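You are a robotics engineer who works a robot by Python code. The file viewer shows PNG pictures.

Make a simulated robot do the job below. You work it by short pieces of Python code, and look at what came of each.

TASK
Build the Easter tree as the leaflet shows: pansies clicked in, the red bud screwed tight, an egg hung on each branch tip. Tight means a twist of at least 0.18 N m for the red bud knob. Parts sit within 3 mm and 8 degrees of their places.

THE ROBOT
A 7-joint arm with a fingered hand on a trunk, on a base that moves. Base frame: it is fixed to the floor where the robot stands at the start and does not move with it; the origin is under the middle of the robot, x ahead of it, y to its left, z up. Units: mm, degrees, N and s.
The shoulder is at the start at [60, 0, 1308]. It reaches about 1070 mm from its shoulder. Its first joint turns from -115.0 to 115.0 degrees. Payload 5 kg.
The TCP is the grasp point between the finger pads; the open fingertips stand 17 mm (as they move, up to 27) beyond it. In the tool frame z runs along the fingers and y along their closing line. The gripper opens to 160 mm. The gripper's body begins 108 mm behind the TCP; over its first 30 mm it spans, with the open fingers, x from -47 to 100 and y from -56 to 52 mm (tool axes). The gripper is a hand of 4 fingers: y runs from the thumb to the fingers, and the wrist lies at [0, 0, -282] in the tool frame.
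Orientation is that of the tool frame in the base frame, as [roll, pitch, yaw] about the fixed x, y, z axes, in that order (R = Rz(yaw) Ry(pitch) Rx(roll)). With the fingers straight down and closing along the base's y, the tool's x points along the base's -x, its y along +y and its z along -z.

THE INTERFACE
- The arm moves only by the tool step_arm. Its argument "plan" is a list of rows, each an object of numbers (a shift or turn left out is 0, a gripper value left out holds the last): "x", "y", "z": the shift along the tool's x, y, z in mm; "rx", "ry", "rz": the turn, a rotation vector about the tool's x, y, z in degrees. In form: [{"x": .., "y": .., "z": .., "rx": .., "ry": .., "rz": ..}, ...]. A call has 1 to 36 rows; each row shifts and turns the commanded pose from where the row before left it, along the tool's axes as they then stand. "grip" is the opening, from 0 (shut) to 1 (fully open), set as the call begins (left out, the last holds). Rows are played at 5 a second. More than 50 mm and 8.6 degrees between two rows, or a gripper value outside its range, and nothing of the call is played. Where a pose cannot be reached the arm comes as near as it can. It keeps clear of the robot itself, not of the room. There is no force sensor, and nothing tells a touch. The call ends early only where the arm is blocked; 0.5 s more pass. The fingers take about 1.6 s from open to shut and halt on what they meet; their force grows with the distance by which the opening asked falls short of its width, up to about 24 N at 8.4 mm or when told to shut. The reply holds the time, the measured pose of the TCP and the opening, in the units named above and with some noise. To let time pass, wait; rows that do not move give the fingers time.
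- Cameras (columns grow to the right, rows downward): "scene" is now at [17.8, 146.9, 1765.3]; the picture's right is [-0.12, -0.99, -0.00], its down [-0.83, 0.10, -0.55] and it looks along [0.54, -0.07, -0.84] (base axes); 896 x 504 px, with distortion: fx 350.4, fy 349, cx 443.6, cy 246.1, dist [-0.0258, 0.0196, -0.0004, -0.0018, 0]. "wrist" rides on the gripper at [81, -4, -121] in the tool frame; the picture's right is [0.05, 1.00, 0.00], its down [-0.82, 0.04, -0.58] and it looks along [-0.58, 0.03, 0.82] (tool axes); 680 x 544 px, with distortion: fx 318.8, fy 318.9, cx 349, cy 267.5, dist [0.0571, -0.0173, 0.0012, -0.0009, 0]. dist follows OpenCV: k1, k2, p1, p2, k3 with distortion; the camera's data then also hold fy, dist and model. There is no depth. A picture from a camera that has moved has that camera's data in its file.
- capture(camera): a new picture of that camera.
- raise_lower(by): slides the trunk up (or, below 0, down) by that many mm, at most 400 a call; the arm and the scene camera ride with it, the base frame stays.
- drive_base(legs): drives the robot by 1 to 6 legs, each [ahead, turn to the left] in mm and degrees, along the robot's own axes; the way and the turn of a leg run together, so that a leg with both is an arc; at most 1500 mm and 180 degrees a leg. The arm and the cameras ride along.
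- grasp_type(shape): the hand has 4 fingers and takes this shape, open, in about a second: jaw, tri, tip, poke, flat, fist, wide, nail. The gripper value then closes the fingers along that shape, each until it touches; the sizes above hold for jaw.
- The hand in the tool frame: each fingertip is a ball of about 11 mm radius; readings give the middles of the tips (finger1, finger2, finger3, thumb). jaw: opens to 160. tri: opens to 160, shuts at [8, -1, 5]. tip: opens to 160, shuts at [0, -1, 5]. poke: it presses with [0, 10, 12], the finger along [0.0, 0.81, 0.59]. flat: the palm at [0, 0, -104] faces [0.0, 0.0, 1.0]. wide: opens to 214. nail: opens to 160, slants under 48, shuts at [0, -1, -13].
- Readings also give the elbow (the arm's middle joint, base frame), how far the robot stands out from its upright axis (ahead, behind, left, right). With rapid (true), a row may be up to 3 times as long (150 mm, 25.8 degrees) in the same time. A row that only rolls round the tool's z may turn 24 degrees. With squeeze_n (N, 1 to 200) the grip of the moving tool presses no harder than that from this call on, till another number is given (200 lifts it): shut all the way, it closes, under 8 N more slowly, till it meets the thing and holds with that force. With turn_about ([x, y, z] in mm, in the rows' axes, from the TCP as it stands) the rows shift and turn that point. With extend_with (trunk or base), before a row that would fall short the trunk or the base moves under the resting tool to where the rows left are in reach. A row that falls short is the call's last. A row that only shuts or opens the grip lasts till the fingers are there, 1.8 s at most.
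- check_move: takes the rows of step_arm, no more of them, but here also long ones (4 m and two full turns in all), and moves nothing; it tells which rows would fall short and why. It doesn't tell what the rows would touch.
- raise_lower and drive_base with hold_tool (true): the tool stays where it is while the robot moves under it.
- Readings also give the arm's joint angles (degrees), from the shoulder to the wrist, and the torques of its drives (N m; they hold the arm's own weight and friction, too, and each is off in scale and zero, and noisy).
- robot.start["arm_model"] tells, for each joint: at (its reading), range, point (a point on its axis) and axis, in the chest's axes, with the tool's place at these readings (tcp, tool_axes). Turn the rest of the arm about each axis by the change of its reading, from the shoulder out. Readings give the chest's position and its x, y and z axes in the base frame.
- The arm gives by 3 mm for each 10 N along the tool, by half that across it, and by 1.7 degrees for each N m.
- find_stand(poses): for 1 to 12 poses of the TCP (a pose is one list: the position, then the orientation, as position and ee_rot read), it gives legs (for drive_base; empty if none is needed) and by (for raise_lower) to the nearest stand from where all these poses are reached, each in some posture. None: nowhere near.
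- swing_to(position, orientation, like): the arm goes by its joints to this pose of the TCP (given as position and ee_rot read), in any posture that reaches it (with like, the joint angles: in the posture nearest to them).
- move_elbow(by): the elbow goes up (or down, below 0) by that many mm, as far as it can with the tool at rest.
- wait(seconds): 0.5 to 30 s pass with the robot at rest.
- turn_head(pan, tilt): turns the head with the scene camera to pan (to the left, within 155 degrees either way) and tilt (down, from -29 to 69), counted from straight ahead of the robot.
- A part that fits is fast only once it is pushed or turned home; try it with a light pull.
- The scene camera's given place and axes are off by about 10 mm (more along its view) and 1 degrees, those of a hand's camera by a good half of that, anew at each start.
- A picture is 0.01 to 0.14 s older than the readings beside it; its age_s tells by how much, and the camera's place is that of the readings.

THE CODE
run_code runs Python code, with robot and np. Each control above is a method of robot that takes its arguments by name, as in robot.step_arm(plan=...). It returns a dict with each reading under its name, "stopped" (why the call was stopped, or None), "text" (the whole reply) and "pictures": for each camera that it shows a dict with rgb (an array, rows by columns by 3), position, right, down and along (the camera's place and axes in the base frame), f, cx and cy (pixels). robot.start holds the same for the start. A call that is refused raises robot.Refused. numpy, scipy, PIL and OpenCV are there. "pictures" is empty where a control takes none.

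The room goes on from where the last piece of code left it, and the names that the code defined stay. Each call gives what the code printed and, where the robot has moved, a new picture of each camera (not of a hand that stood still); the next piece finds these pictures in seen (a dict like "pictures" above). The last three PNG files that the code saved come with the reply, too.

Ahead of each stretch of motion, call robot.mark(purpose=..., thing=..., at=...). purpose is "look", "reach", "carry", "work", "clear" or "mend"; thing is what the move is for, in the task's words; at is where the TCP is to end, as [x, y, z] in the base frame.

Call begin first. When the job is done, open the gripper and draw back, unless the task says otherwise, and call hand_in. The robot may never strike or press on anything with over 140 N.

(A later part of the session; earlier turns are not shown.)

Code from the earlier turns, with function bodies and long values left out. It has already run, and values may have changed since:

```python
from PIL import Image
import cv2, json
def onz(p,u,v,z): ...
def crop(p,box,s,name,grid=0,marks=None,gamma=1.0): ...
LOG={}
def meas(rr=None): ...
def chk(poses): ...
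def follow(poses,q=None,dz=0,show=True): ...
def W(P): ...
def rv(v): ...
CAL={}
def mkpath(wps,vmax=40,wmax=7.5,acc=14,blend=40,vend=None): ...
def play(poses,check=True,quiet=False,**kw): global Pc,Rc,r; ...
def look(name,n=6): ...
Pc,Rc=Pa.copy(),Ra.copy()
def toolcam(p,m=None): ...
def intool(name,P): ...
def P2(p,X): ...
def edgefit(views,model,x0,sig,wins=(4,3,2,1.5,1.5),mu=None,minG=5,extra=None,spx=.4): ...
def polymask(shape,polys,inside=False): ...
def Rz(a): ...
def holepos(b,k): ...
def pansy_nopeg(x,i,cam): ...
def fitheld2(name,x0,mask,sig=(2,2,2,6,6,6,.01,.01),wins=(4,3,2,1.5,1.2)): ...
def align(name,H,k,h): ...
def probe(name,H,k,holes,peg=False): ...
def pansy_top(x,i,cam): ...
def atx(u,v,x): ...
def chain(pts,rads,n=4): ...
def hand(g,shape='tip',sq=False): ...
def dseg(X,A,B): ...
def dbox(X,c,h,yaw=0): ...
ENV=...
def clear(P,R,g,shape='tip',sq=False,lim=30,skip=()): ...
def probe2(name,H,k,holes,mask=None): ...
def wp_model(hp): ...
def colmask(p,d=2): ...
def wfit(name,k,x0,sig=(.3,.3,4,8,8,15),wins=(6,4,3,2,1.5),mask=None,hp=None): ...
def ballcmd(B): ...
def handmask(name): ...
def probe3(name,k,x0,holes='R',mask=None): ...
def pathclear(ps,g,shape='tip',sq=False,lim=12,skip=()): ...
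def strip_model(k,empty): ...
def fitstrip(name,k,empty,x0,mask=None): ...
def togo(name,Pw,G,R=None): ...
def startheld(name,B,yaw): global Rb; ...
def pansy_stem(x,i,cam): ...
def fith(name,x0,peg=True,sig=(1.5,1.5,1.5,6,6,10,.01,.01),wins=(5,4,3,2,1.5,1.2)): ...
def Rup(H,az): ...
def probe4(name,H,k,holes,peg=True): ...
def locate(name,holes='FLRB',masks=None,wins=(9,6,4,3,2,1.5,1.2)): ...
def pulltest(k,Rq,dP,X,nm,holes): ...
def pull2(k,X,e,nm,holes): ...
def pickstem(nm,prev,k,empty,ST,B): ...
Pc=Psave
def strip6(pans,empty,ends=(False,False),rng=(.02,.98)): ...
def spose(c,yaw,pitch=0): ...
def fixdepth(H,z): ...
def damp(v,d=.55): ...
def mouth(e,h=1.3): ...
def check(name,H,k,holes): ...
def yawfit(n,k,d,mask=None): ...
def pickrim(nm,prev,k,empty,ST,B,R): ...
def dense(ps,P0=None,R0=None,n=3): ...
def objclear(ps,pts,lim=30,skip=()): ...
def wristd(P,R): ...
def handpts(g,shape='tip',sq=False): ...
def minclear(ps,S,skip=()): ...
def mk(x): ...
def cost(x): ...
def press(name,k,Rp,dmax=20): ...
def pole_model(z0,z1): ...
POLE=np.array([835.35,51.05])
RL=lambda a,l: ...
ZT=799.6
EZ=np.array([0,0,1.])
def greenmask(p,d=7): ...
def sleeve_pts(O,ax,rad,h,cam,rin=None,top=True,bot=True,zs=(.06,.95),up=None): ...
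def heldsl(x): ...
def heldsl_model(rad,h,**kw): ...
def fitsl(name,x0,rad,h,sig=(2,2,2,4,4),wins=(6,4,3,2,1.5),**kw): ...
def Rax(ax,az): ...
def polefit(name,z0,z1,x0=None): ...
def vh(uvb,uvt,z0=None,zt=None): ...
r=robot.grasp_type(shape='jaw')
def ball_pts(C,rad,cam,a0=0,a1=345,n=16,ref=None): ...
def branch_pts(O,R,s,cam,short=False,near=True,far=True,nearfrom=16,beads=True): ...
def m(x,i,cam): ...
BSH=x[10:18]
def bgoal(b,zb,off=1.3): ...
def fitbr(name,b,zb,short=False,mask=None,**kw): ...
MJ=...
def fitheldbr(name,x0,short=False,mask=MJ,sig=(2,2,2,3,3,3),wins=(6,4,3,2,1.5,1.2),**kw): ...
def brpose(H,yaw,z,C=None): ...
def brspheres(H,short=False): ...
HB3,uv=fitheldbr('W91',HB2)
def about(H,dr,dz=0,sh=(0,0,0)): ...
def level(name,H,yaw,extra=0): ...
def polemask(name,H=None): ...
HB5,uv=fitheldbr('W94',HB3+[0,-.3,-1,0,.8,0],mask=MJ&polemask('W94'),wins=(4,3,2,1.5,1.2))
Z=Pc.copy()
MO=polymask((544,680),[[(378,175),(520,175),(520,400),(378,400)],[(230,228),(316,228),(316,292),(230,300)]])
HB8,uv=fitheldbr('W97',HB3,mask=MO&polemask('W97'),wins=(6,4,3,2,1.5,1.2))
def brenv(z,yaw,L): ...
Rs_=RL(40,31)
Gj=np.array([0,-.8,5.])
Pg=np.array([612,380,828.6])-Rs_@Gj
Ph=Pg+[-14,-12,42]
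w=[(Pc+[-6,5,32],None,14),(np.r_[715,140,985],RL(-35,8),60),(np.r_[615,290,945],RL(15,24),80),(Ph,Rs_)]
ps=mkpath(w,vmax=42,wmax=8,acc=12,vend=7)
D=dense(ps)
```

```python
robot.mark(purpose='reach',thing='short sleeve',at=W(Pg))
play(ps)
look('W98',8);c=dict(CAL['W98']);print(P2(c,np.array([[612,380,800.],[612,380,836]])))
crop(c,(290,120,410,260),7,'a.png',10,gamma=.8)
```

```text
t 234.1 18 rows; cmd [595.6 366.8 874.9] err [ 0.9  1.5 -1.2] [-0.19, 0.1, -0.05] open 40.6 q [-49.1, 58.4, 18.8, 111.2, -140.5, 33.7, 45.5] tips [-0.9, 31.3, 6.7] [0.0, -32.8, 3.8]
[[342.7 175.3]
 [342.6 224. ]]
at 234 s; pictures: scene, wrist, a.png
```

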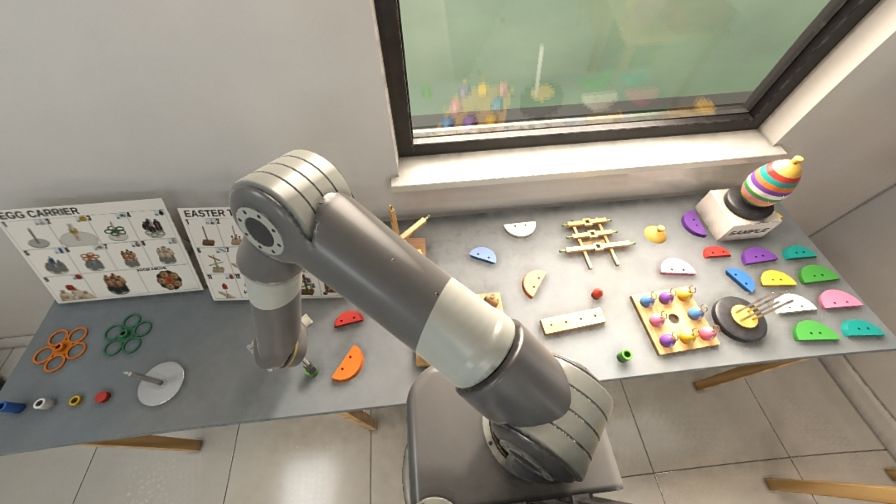

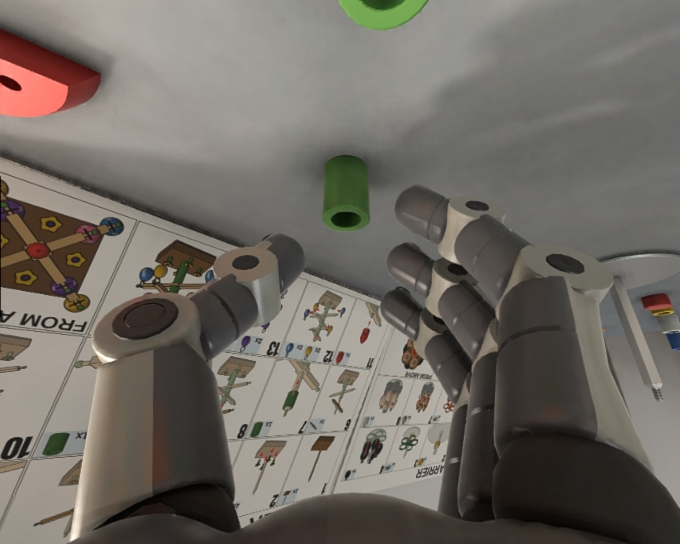

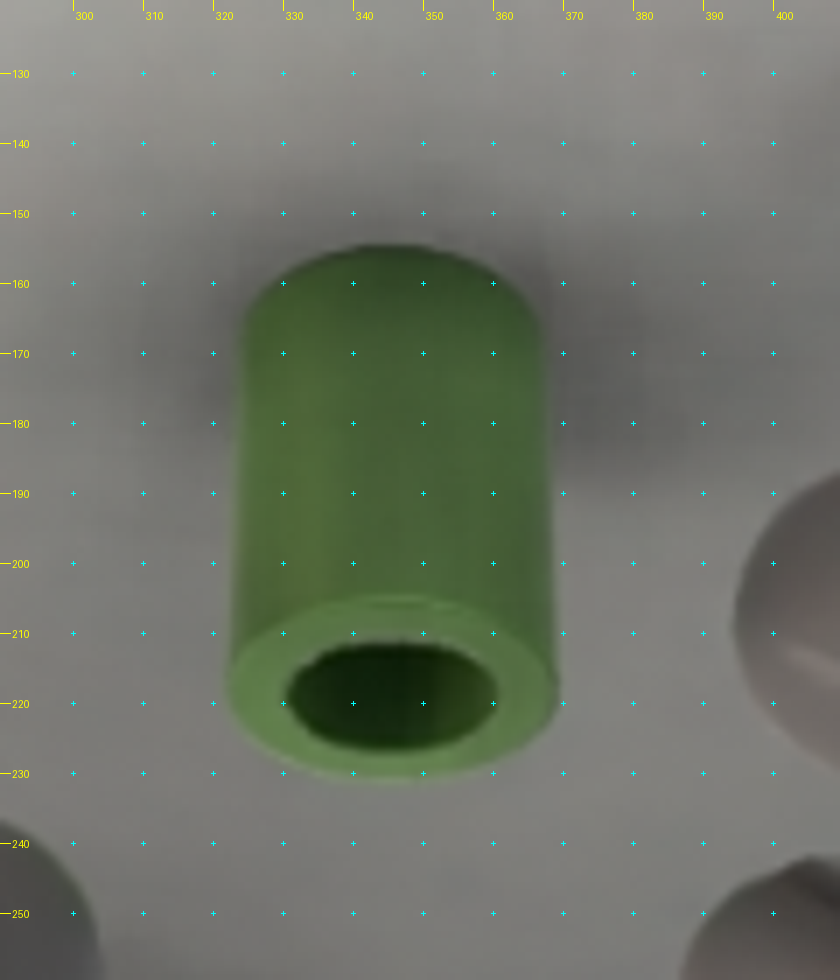

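```python
def fitstand(name,x0,z0=ZT,mask=None,sig=(5,5,.3,2,.3,.01),wins=(9,6,4,3,2,1.5)):
    c=dict(CAL[name])
    if mask is not None:c['mask']=mask
    m=lambda x,i,cam:sleeve_pts(np.r_[x[:2],z0+x[5]],EZ,x[2],x[3],cam,rin=x[4],up=True,zs=(.15,.9))
    x,sd,UV,st=edgefit([c],m,x0,sig,wins=wins,minG=3);print('sleeve',np.round(x,2).tolist(),np.round(sd,2).tolist(),st);return x,UV[0]
p0=onz(c,345.5,218.5,836);SA,uv=fitstand('W98',np.r_[p0[:2],13.5,36,8.8,0])
crop(c,(290,120,410,260),5,'a.png',10,gamma=.8,marks=uv)
def leafview(c,name,s=3,rng=(0,424,0,302)):
    Rl=Rz(-4)@rv([0,-60.3,0]);a=np.arange(rng[1],rng[0],-1/s);b=np.arange(rng[3],rng[2],-1/s);A,B=np.meshgrid(a,b)
    X=np.array([734,209,800])+np.stack([B.ravel(),A.ravel(),0*A.ravel()],1)@Rl.T;uv=P2(c,X).astype(np.float32)
    o=cv2.remap((255*(np.clip(c['rgb'],0,255)/255)**.6).astype(np.uint8),uv[:,0].reshape(A.shape),uv[:,1].reshape(A.shape),cv2.INTER_CUBIC);Image.fromarray(o).save(name)
leafview(CAL['W98'],'b.png',3)
print('slB',onz(c,384,29,835.6))
```

```text
sleeve [607.62, 378.41, 13.54, 35.71, 8.68, 0.0] [0.11, 0.1, 0.05, 0.11, 0.07, 0.01] [(88, 88, 0.3)]
slB [526.8 316.8 835.6]
at 234 s; pictures: a.png, b.png
```

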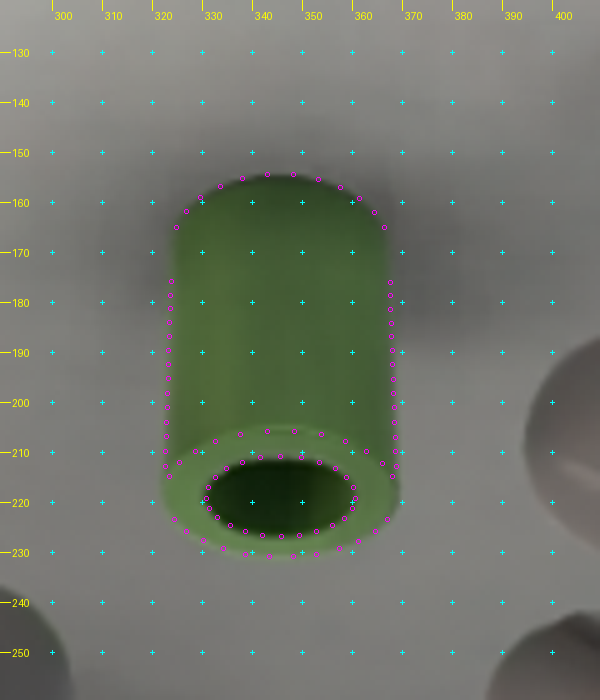

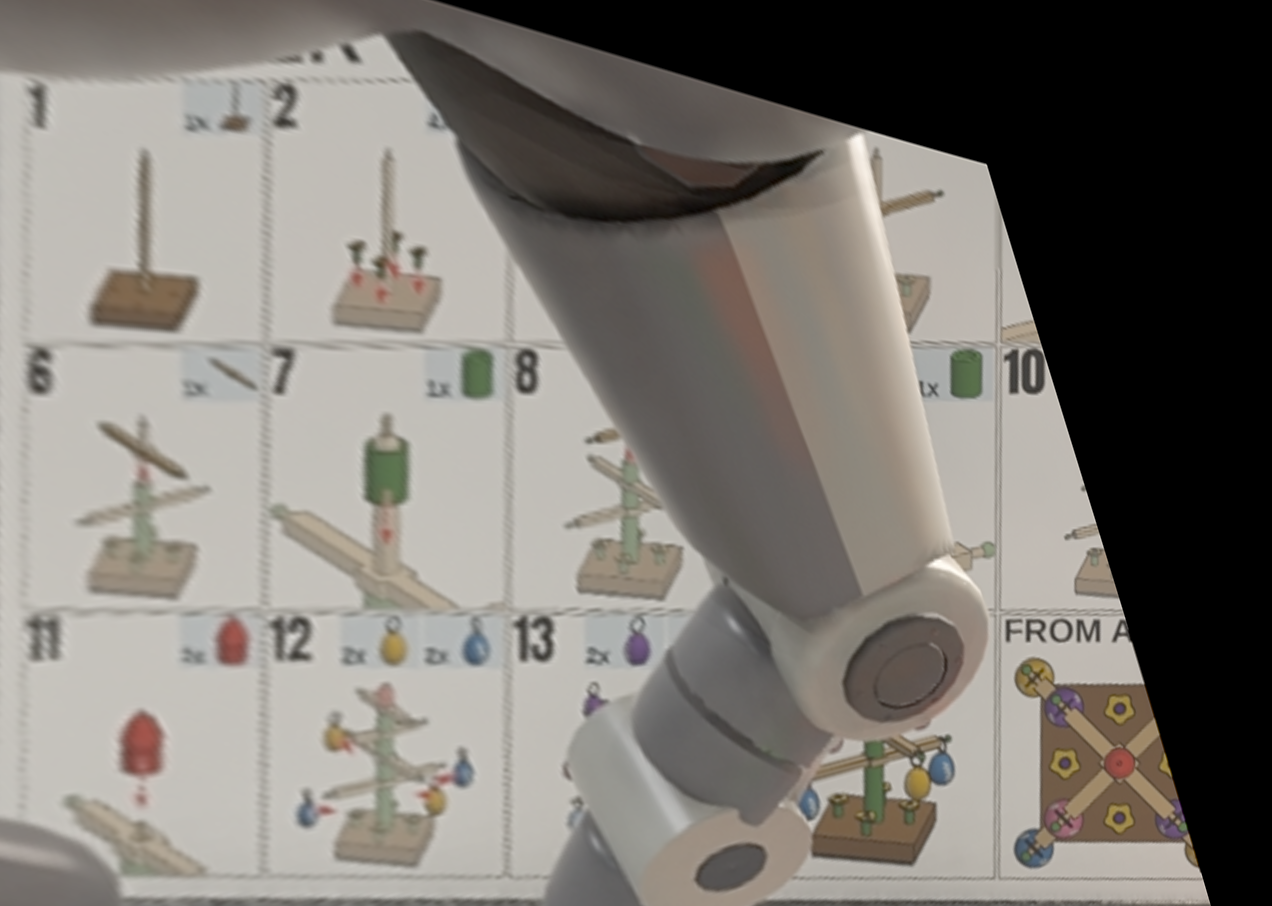

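```python
def slgoal(S,z0=ZT): return np.r_[S[:2],z0+S[5]+S[3]-7.2]
Gj=np.array([0,-.8,5.])+Rs_.T@(Rz(40)@[.7,0,0])
Pg=togo('W98',slgoal(SA),Gj)
ps=mkpath([(Pg+[-3,-2.5,15],Rc),(Pg,Rc)],vmax=13,acc=6,vend=3,blend=10);play(ps,squeeze_n=6)
look('W99',8);MS=polymask((544,680),[[(380,175),(520,175),(520,400),(376,400)],[(230,228),(308,228),(308,292),(230,300)]])
SA2,uv=fitstand('W99',SA,mask=MS,sig=(2,2,.05,.2,.1,1),wins=(5,4,3,2,1.5));print(intool('W99',slgoal(SA2))-Gj)
crop(CAL['W99'],(280,170,430,310),6,'a.png',10,gamma=.8,marks=uv)
```

```text
t 235.9 7 rows; cmd [604.2 376.3 832.8] err [0.4 1.1 0.8] [-0.06, 0.21, 0.05] open 40.6 q [-48.9, 64.8, 18.7, 105.7, -143.0, 34.3, 45.5] tips [-0.9, 31.3, 6.7] [0.0, -32.8, 3.8]
sleeve [607.59, 377.2, 13.59, 35.51, 8.65, -0.07] [0.34, 0.32, 0.04, 0.13, 0.06, 0.31] [(88, 88, 0.32)]
[ 1.1 -1.   0.9]
at 236 s; pictures: scene, wrist, a.png
```

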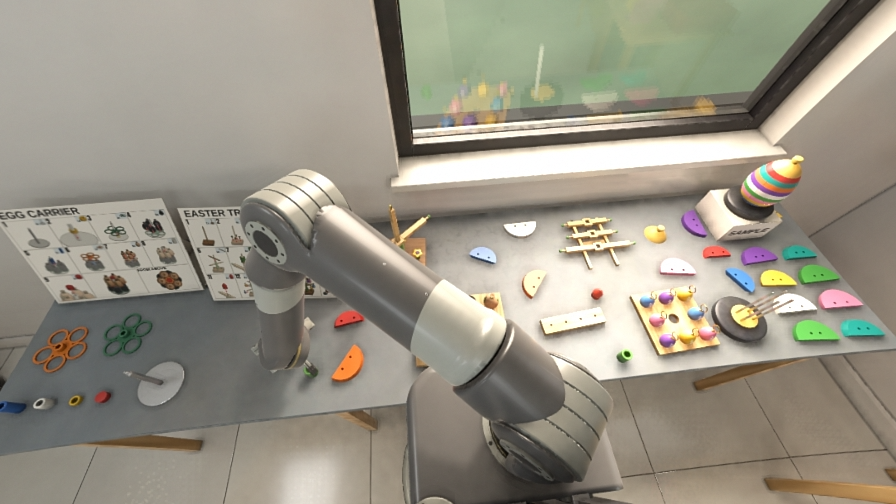

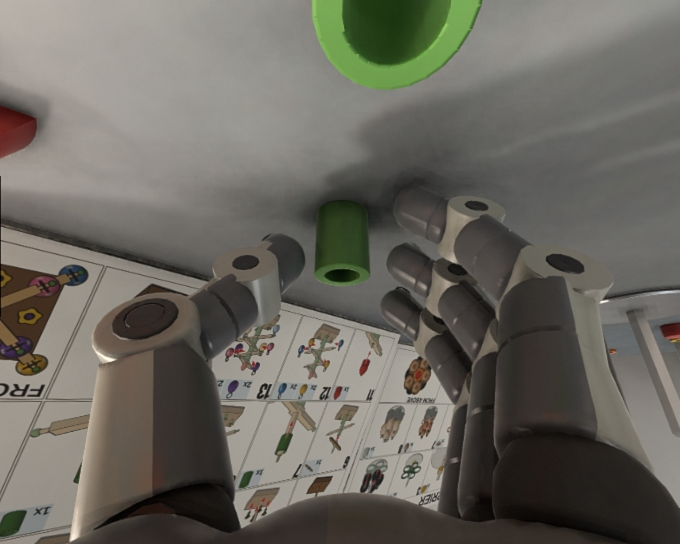

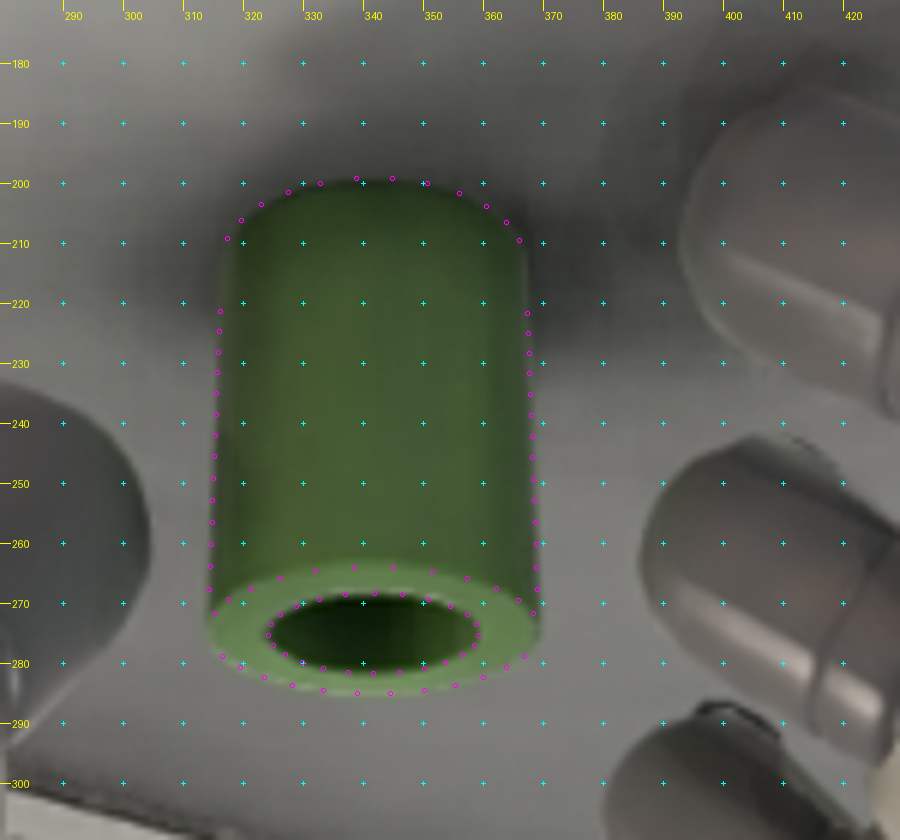

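```python
AX0=CAL['W99']['tool'][1].T@EZ;e=Rc@np.array([1.1,-1,.9])*.5
HS=np.r_[intool('W99',np.r_[SA2[:2],ZT+SA2[5]+SA2[3]]-e),0,0];print(HS)
play([(Pc+e,Rc),(Pc+e,Rc)],grip=0,squeeze_n=6);print(r['fingertips'])
look('W100',4);crop(LOG['W100'],(280,170,430,330),6,'a.png',10,gamma=.8)
```

```text
[-3.8 -1.1 -0.4  0.   0. ]
t 237.4 2 rows; cmd [604.3 375.8 832.1] err [-0.4  2.2  1.9] [0.14, 0.51, -0.04] open 17.7 q [-48.6, 64.7, 18.9, 105.8, -143.3, 34.3, 45.8] tips [-0.1, 22.9, 7.5] [0.8, -25.9, 5.7]
[[30.2, 19.0, 6.8], [-0.1, 22.9, 7.5], [-30.3, 10.5, 6.7], [0.8, -25.9, 5.7]]
at 237 s; pictures: scene, wrist, a.png
```

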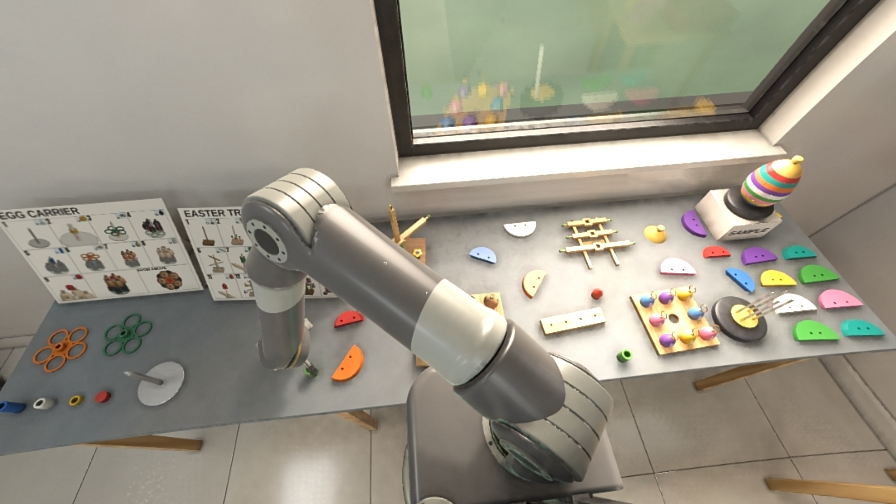

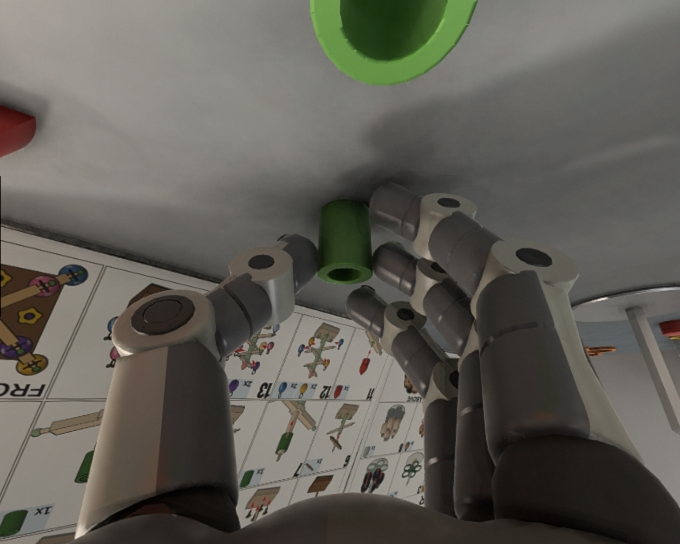

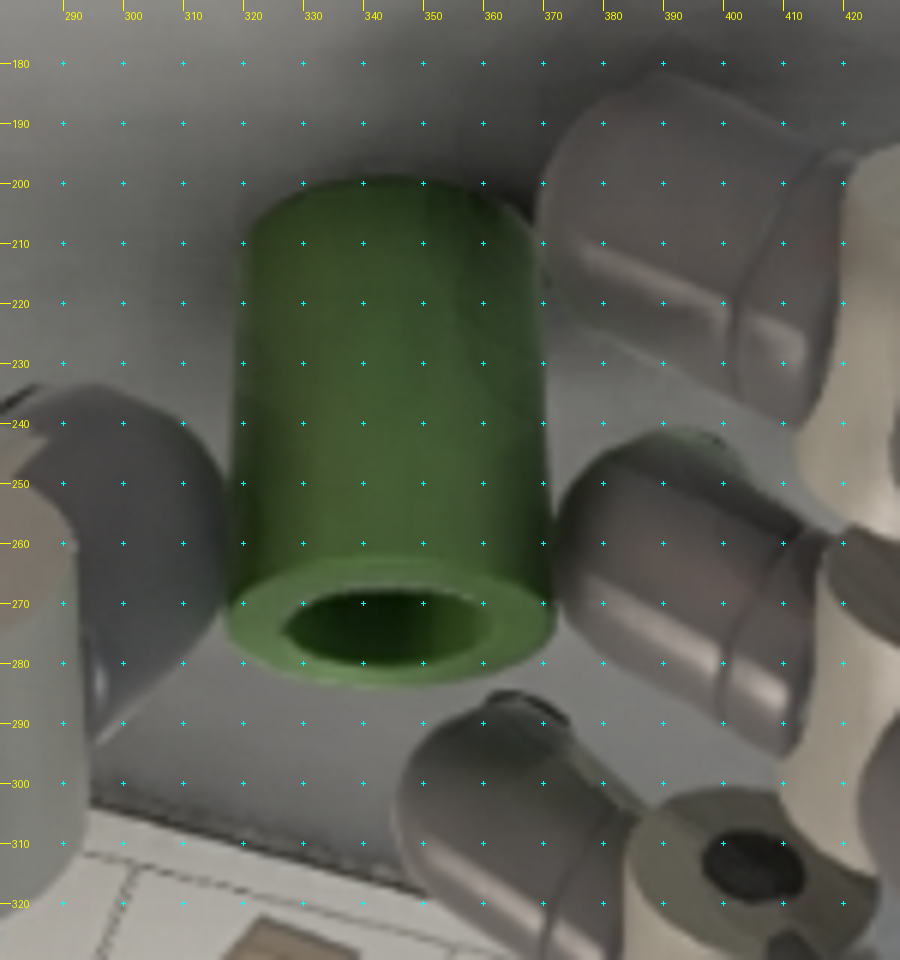

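```python
robot.mark(purpose='carry',thing='short sleeve',at=W([POLE[0],POLE[1],968]))
Z=Pc.copy();play([(Z+[0,0,d],Rc) for d in (2,7,15,25)]);print(r['fingertips'])
def fitss(name,x0,h=35.7,sig=(2,2,2,4,4),wins=(6,4,3,2,1.5),mask=None,rin=8.68):
    tc=toolcam(LOG[name]);tc['mask']=greenmask(tc,5)&polymask((544,680),[[(270,225),(323,225),(323,268),(270,268)],[(366,228),(420,228),(420,268),(366,268)]])
    if mask is not None: tc['mask']&=mask
    x,sd,UV,st=edgefit([tc],heldsl_model(13.55,h,rin=rin,up=True,zs=(.15,.9)),x0,sig,wins=wins,minG=3);T,ax=heldsl(x);P,R=CAL[name]['tool']
    print('held',np.round(x,2).tolist(),np.round(sd,2).tolist(),st,'lean',np.round(np.degrees((R@ax)[:2]),1).tolist(),'bottom',np.round(P+R@(T-ax*h),1).tolist());return x,UV[0]
look('W101',8);MF1=polymask((544,680),[[(346,180),(420,180),(420,240),(360,236),(346,222)]]);HS1,uv=fitss('W101',HS,mask=MF1)
crop(LOG['W101'],(280,170,430,330),6,'a.png',10,gamma=.8,marks=uv)
```

```text
t 238.7 4 rows; cmd [604.3 375.8 857.1] err [ 0.   0.9 -1.7] [-0.06, 0.08, 0.1] open 14.4 q [-49.6, 61.5, 18.0, 107.7, -140.9, 33.0, 45.5] tips [-0.1, 22.9, 7.5] [0.4, -24.1, 3.6]
[[30.4, 9.4, 6.4], [-0.1, 22.9, 7.5], [-29.6, 4.9, 6.0], [0.4, -24.1, 3.6]]
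held [-3.85, 0.82, 1.29, 1.41, 0.38] [0.24, 0.07, 0.34, 0.3, 0.25] [(53, 88, 0.26)] lean [-0.6, 1.2] bottom [607.2, 378.2, 821.4]
at 239 s; pictures: scene, wrist, a.png
```

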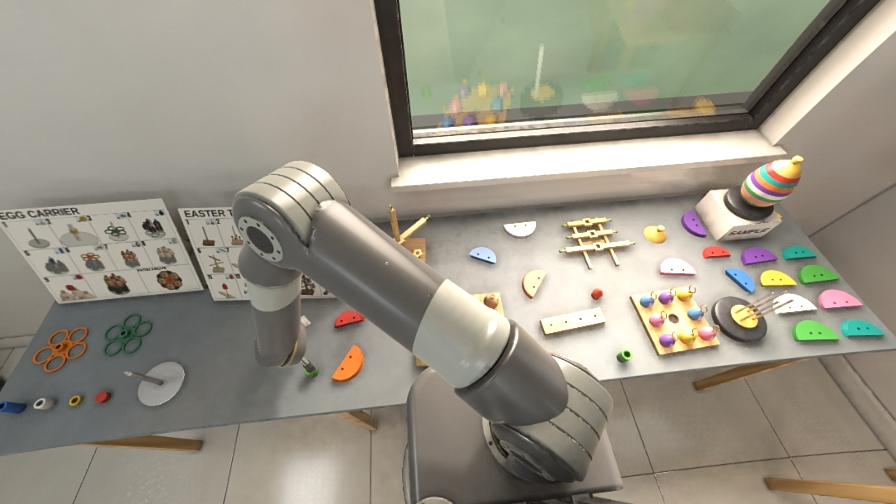

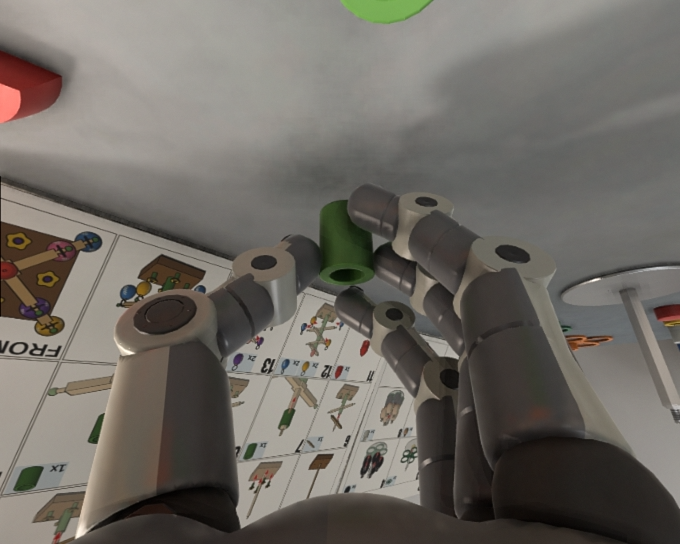

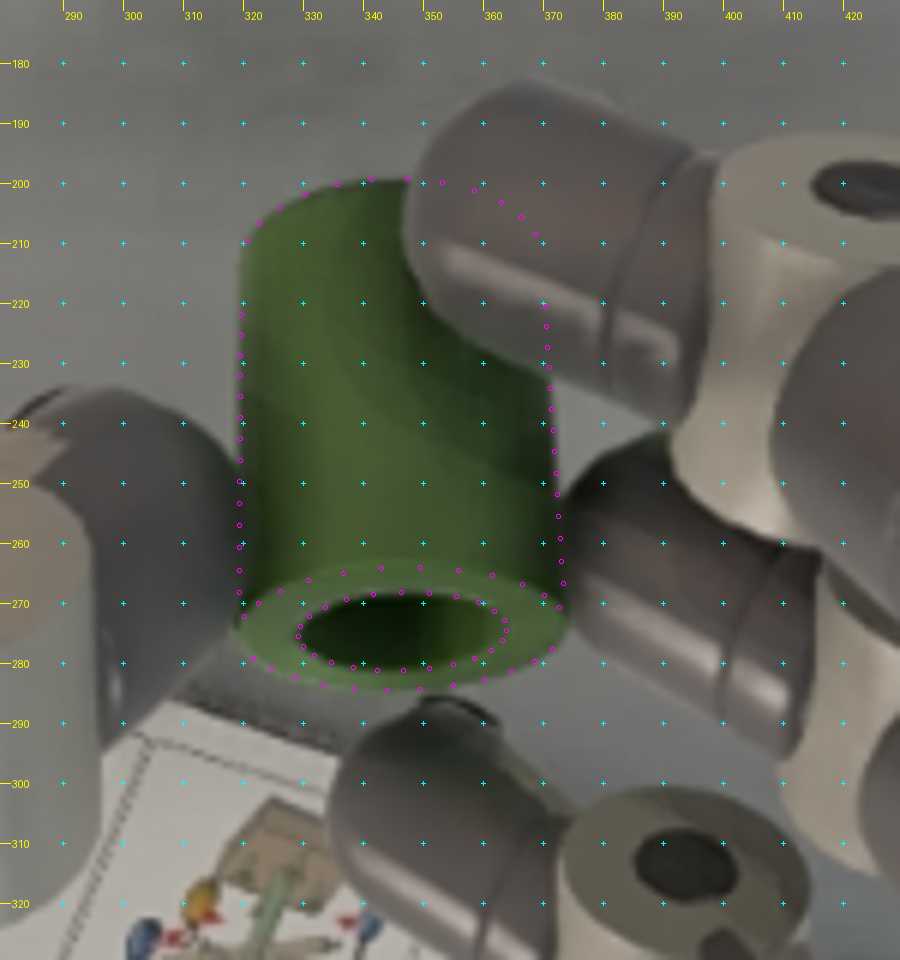

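```python
def sspose(H,az,zb,h=35.7,C=None):
    T,ax=heldsl(H);R=Rax(ax,az);return np.r_[(POLE if C is None else C)[:2],zb]-R@(T-ax*h),R
def ssph(H,h=35.7): T,ax=heldsl(H);return np.array([np.r_[T-ax*s,14] for s in(10,h-11)])
Ph,Rh=sspose(HS1,40.5,1094+9)
w=[(Pc+[10,-35,70],None,50),(np.r_[730,130,1140],Rh,110),(Ph+[-25,15,14],Rh,20),(Ph,Rh)]
ps=mkpath(w,vmax=44,wmax=7,acc=12,vend=6);D=dense(ps)
print(len(ps),pathclear(D,10,'jaw',lim=35),objclear(D,ssph(HS1)),min(wristd(*a) for a in D))
dn=[(Ph-[0,0,d],Rh) for d in np.linspace(0,1103-935.5,12)];print(pathclear(dn,26,'jaw',lim=25),chk(ps[::3]+dn[::3]+dn[-1:]))
follow(ps[3::4]+dn[::4]+dn[-1:])
```

```text
18 {'f1-table': 28.4, 'thumb-pole': 30.2, 'f1-pole': 27.3, 'finger-pole': 31.3} {'table': 21.6, 'pole': 6.0} 376.7800122384154
{'thumb-pole': 7.2, 'finger-pole': 6.5, 'f1-pole': 16.6, 'f3-pole': 14.2, 'f1-b1': 11.3, 'body-pole': 17.3, 'thumb-b1': 16.8, 'finger-b1': 20.1} every row is in reach
[620.3 330.8 935.4] [ -44.3   48.5   18.9  119.  -140.3   29.7   46. ] 0.0 [ 519.9   67.3 1537.1]
[ 680.6  220.  1049.1] [ -29.7   27.3   18.2  131.8 -139.9   15.2   47.7] 0.0 [ 480.9  -46.5 1635.5]
[ 753.6  110.4 1142.2] [ -14.9   12.4   13.5  132.2 -140.1   -7.3   48.6] 0.0 [ 418.7 -121.9 1678.4]
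[ 823.1   53.8 1143.1] [  -1.2   17.5   16.7  124.9 -137.6  -13.8   39.3] 0.0 [ 456.7 -147.1 1666.5]
[ 832.5   48.2 1137.8] [   0.2   19.    17.1  123.8 -137.4  -13.8   37.9] 0.0 [ 466.5 -150.4 1662.3]
[ 832.5   48.2 1076.8] [   9.7   28.7   28.1  124.7 -136.9   -1.9   26.7] 0.0 [ 521.1 -179.2 1631.5]
[ 832.5   48.2 1015.9] [  15.6   40.1   34.9  124.2 -144.     9.4   21.8] 0.0 [ 575.  -213.  1583.9]
[832.5  48.2 970.3] [  17.3   48.4   36.4  122.8 -150.3   16.2   20. ] 0.0 [ 608.5 -230.9 1541.8]
at 239 s; pictures: scene, wrist
```

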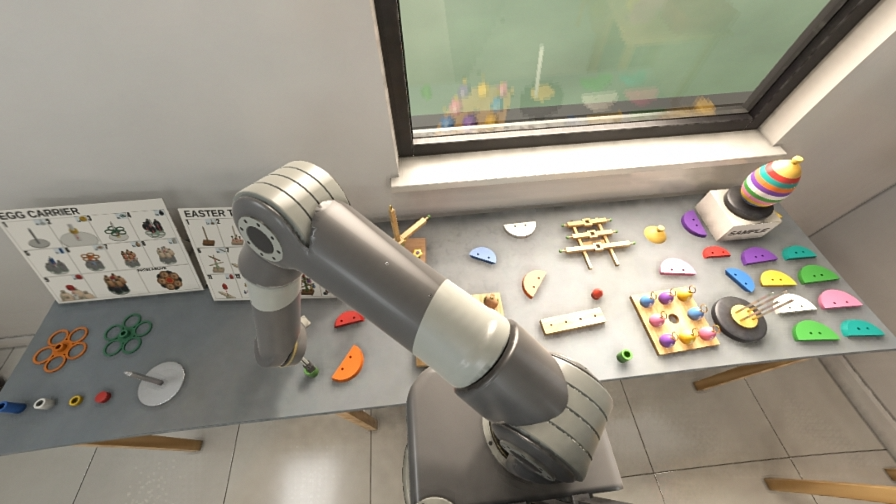

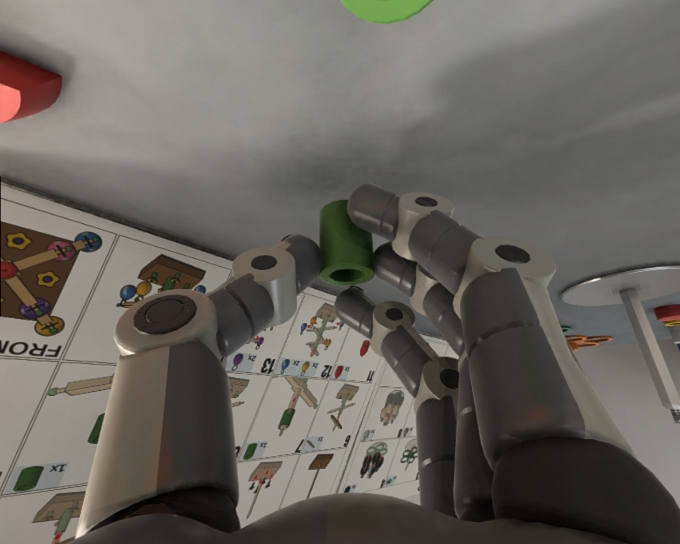

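```python
w=[(Pc+[15,-40,70],None,50),(np.r_[755,135,1125],Rh,90),(Ph+[-22,20,12],Rh,20),(Ph,Rh)]
ps=mkpath(w,vmax=44,wmax=7,acc=12,vend=6);D=dense(ps);print(pathclear(D,10,'jaw',lim=35),objclear(D,ssph(HS1)))
play(ps);print(r['fingertips'])
look('W102',8);MF1=polymask((544,680),[[(334,178),(420,180),(420,245),(352,236),(334,218)]]);HS2,uv=fitss('W102',HS1,mask=MF1)
c=CAL['W102'];crop(c,(290,130,410,310),6,'a.png',10,gamma=.8,marks=np.vstack([uv,P2(c,np.array([[*POLE,z] for z in(1080,1093.5)])),P2(c,pole_model([1030],[1072])([*POLE,40.5,11.8],0,c)[0])]))
```

```text
{'f1-table': 28.2, 'thumb-pole': 30.2, 'f1-pole': 27.3, 'finger-pole': 31.3} {'table': 21.4, 'pole': 6.0}
t 242.8 18 rows; cmd [ 832.5   48.2 1137.8] err [0.9 1.2 0.3] [-0.17, 0.11, 0.14] open 12.4 q [-2.1, 18.8, 14.8, 123.6, -136.0, -14.4, 37.2] tips [-0.1, 22.9, 7.5] [0.4, -24.1, 3.6]
[[30.5, 7.9, 5.8], [-0.1, 22.9, 7.5], [-30.2, 3.2, 6.3], [0.4, -24.1, 3.6]]
held [-3.58, 0.73, 1.04, 0.48, -0.04] [0.3, 0.07, 0.42, 0.29, 0.25] [(52, 88, 0.27)] lean [0.1, -0.8] bottom [835.9, 51.6, 1103.5]
at 243 s; pictures: scene, wrist, a.png
```

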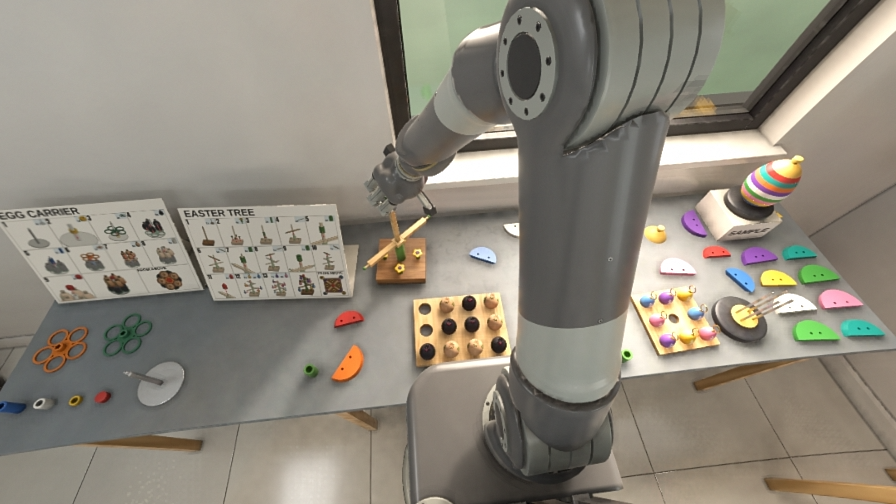

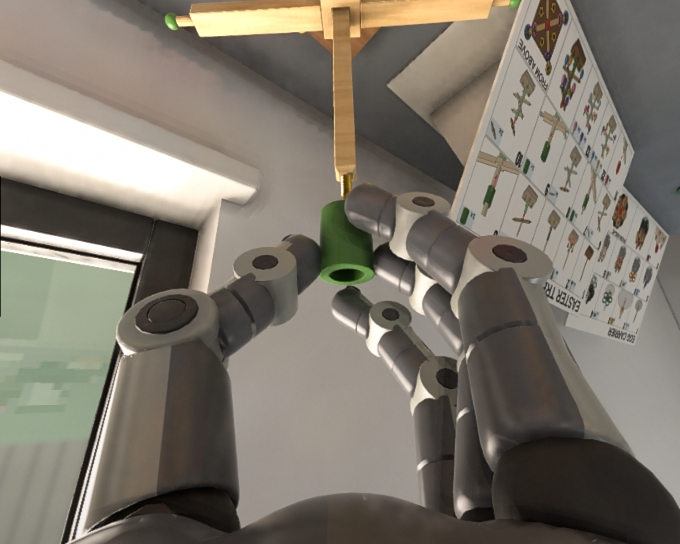

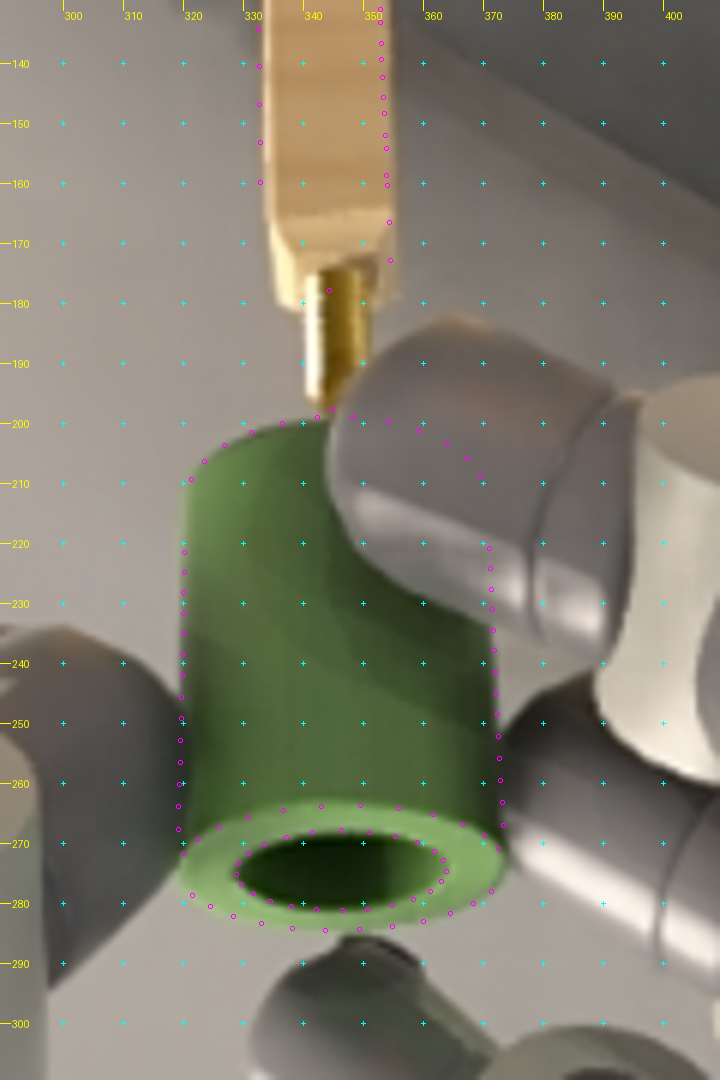

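```python
Z=Pc.copy();sh=Rz(40.5)@[-.3,.4,0]
ps=mkpath([(Z+sh+[0,0,-12],Rc),(Z+sh+[0,0,-58],Rc)],vmax=9,acc=6,vend=5,blend=5);play(ps)
look('W103',8);HS3,uv=fitss('W103',HS2,mask=MF1&polymask((544,680),[[(330,262),(362,262),(362,330),(330,330)]]))
c=CAL['W103'];crop(c,(290,130,420,350),5,'a.png',10,gamma=.8,marks=np.vstack([uv,P2(c,np.array([[*POLE,z] for z in(1093.5,)])),P2(c,pole_model([1000],[1035])([*POLE,40.5,11.8],0,c)[0])]))
```

```text
t 245.0 9 rows; cmd [ 832.1   48.3 1079.8] err [ 0.3  0.9 -1.8] [-0.17, 0.11, 0.14] open 12.4 q [8.2, 27.9, 26.8, 124.8, -132.9, -2.6, 23.6] tips [-0.1, 22.9, 7.5] [0.4, -24.1, 3.6]
held [-3.57, 0.7, 1.11, 0.33, 0.52] [0.36, 0.08, 0.54, 0.36, 0.55] [(21, 88, 0.4)] lean [0.6, -0.6] bottom [834.4, 51.3, 1044.4]
at 245 s; pictures: scene, wrist, a.png
```

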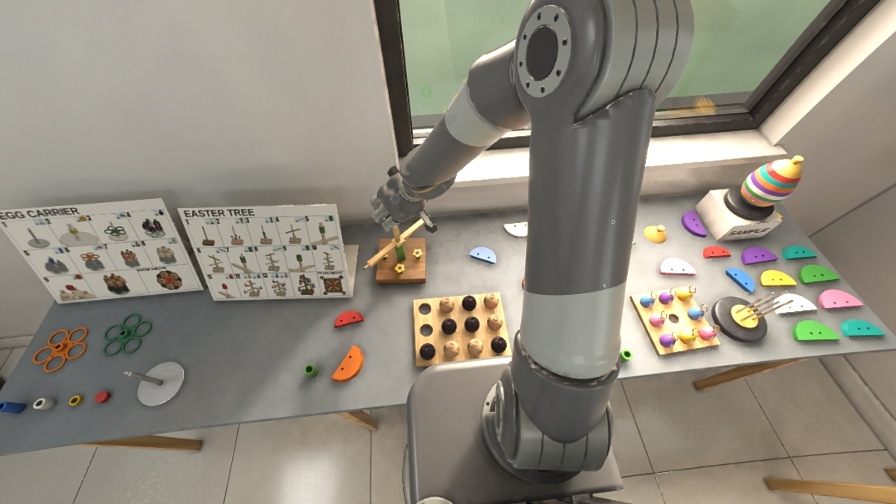

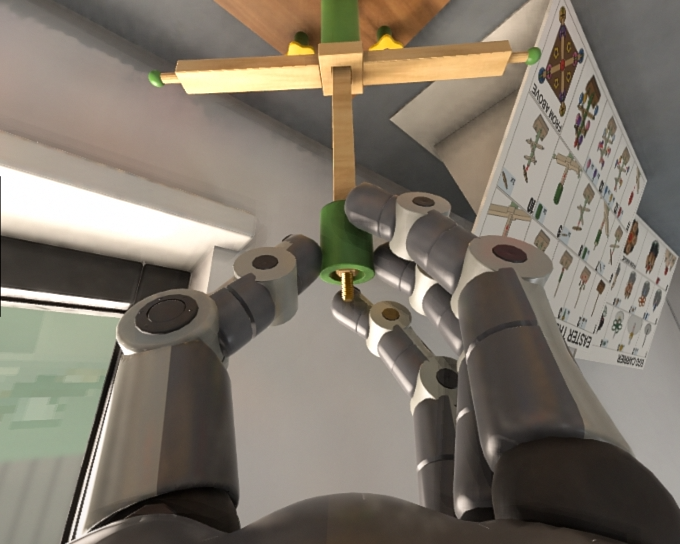

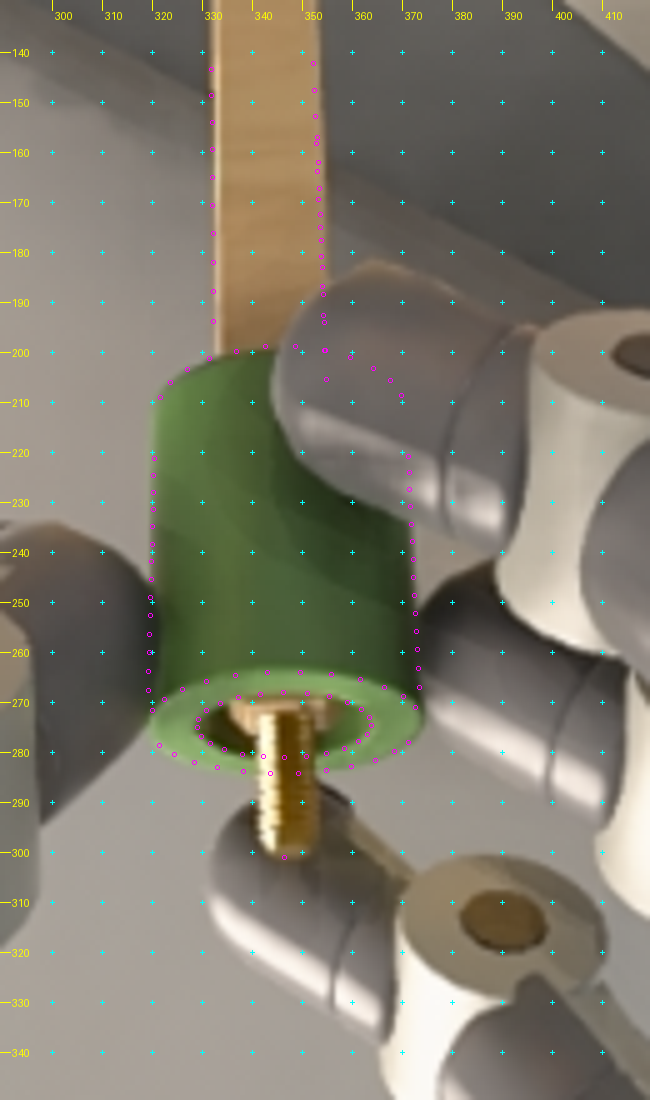

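```python
def fitseat(name,z,yaw,short=False,mask=None,wins=(5,4,3,2,1.5,1.2),**kw):
    c=dict(CAL[name])
    if mask is not None:c['mask']=mask
    m=lambda x,i,cam:branch_pts(x[:3],Rz(x[5])@rv([x[3],x[4],0]),BSH,cam,short,**kw)
    x,sd,UV,st=edgefit([c],m,[*POLE,z,0,0,yaw],[.6,.6,3,.5,1,2],wins=wins,minG=4);print('seat',np.round(x,2).tolist(),np.round(sd,2).tolist(),st);return x,UV[0]
x,uv=fitseat('W103',929.5,130.5,mask=polymask((544,680),[[(330,68),(355,68),(355,200),(330,200)]]))
crop(CAL['W103'],(280,0,400,120),7,'b.png',10,marks=uv)
Z=Pc.copy();dz=1044.6-(x[2]+6+5)
ps=mkpath([(Z+[0,0,-dz],Rc)],vmax=16,acc=5,vend=4);play(ps)
look('W104',8);HS3,uv=fitss('W104',HS2,mask=MF1&polymask((544,680),[[(330,262),(362,262),(362,330),(330,330)]]))
x,uv2=fitseat('W104',929.5,130.5,mask=polymask((544,680),[[(316,197),(345,180),(460,185),(470,300),(200,300),(230,232),(316,228)]]))
crop(CAL['W104'],(230,130,460,310),4,'a.png',10,gamma=.8,marks=np.vstack([uv,uv2]))
```

```text
seat [835.86, 51.93, 929.27, -0.67, -0.08, 130.41] [0.09, 0.09, 0.13, 0.27, 0.09, 0.07] [(106, 124, 0.24)]
t 247.7 11 rows; cmd [832.1  48.3 975.4] err [-0.1 -0.2 -0.9] [-0.12, 0.03, 0.03] open 12.4 q [18.4, 48.1, 38.0, 123.0, -145.5, 16.5, 14.9] tips [-0.1, 22.9, 7.5] [0.4, -24.1, 3.6]
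held [-3.39, 0.65, 1.29, -0.44, 1.05] [0.33, 0.09, 0.48, 0.35, 0.61] [(21, 88, 0.26)] lean [1.4, -0.8] bottom [833.9, 51.2, 940.3]
seat [835.17, 51.91, 929.06, -1.19, -0.11, 130.56] [0.14, 0.16, 0.07, 0.26, 0.08, 0.11] [(72, 124, 0.32)]
at 248 s; pictures: scene, wrist, b.png, a.png
```

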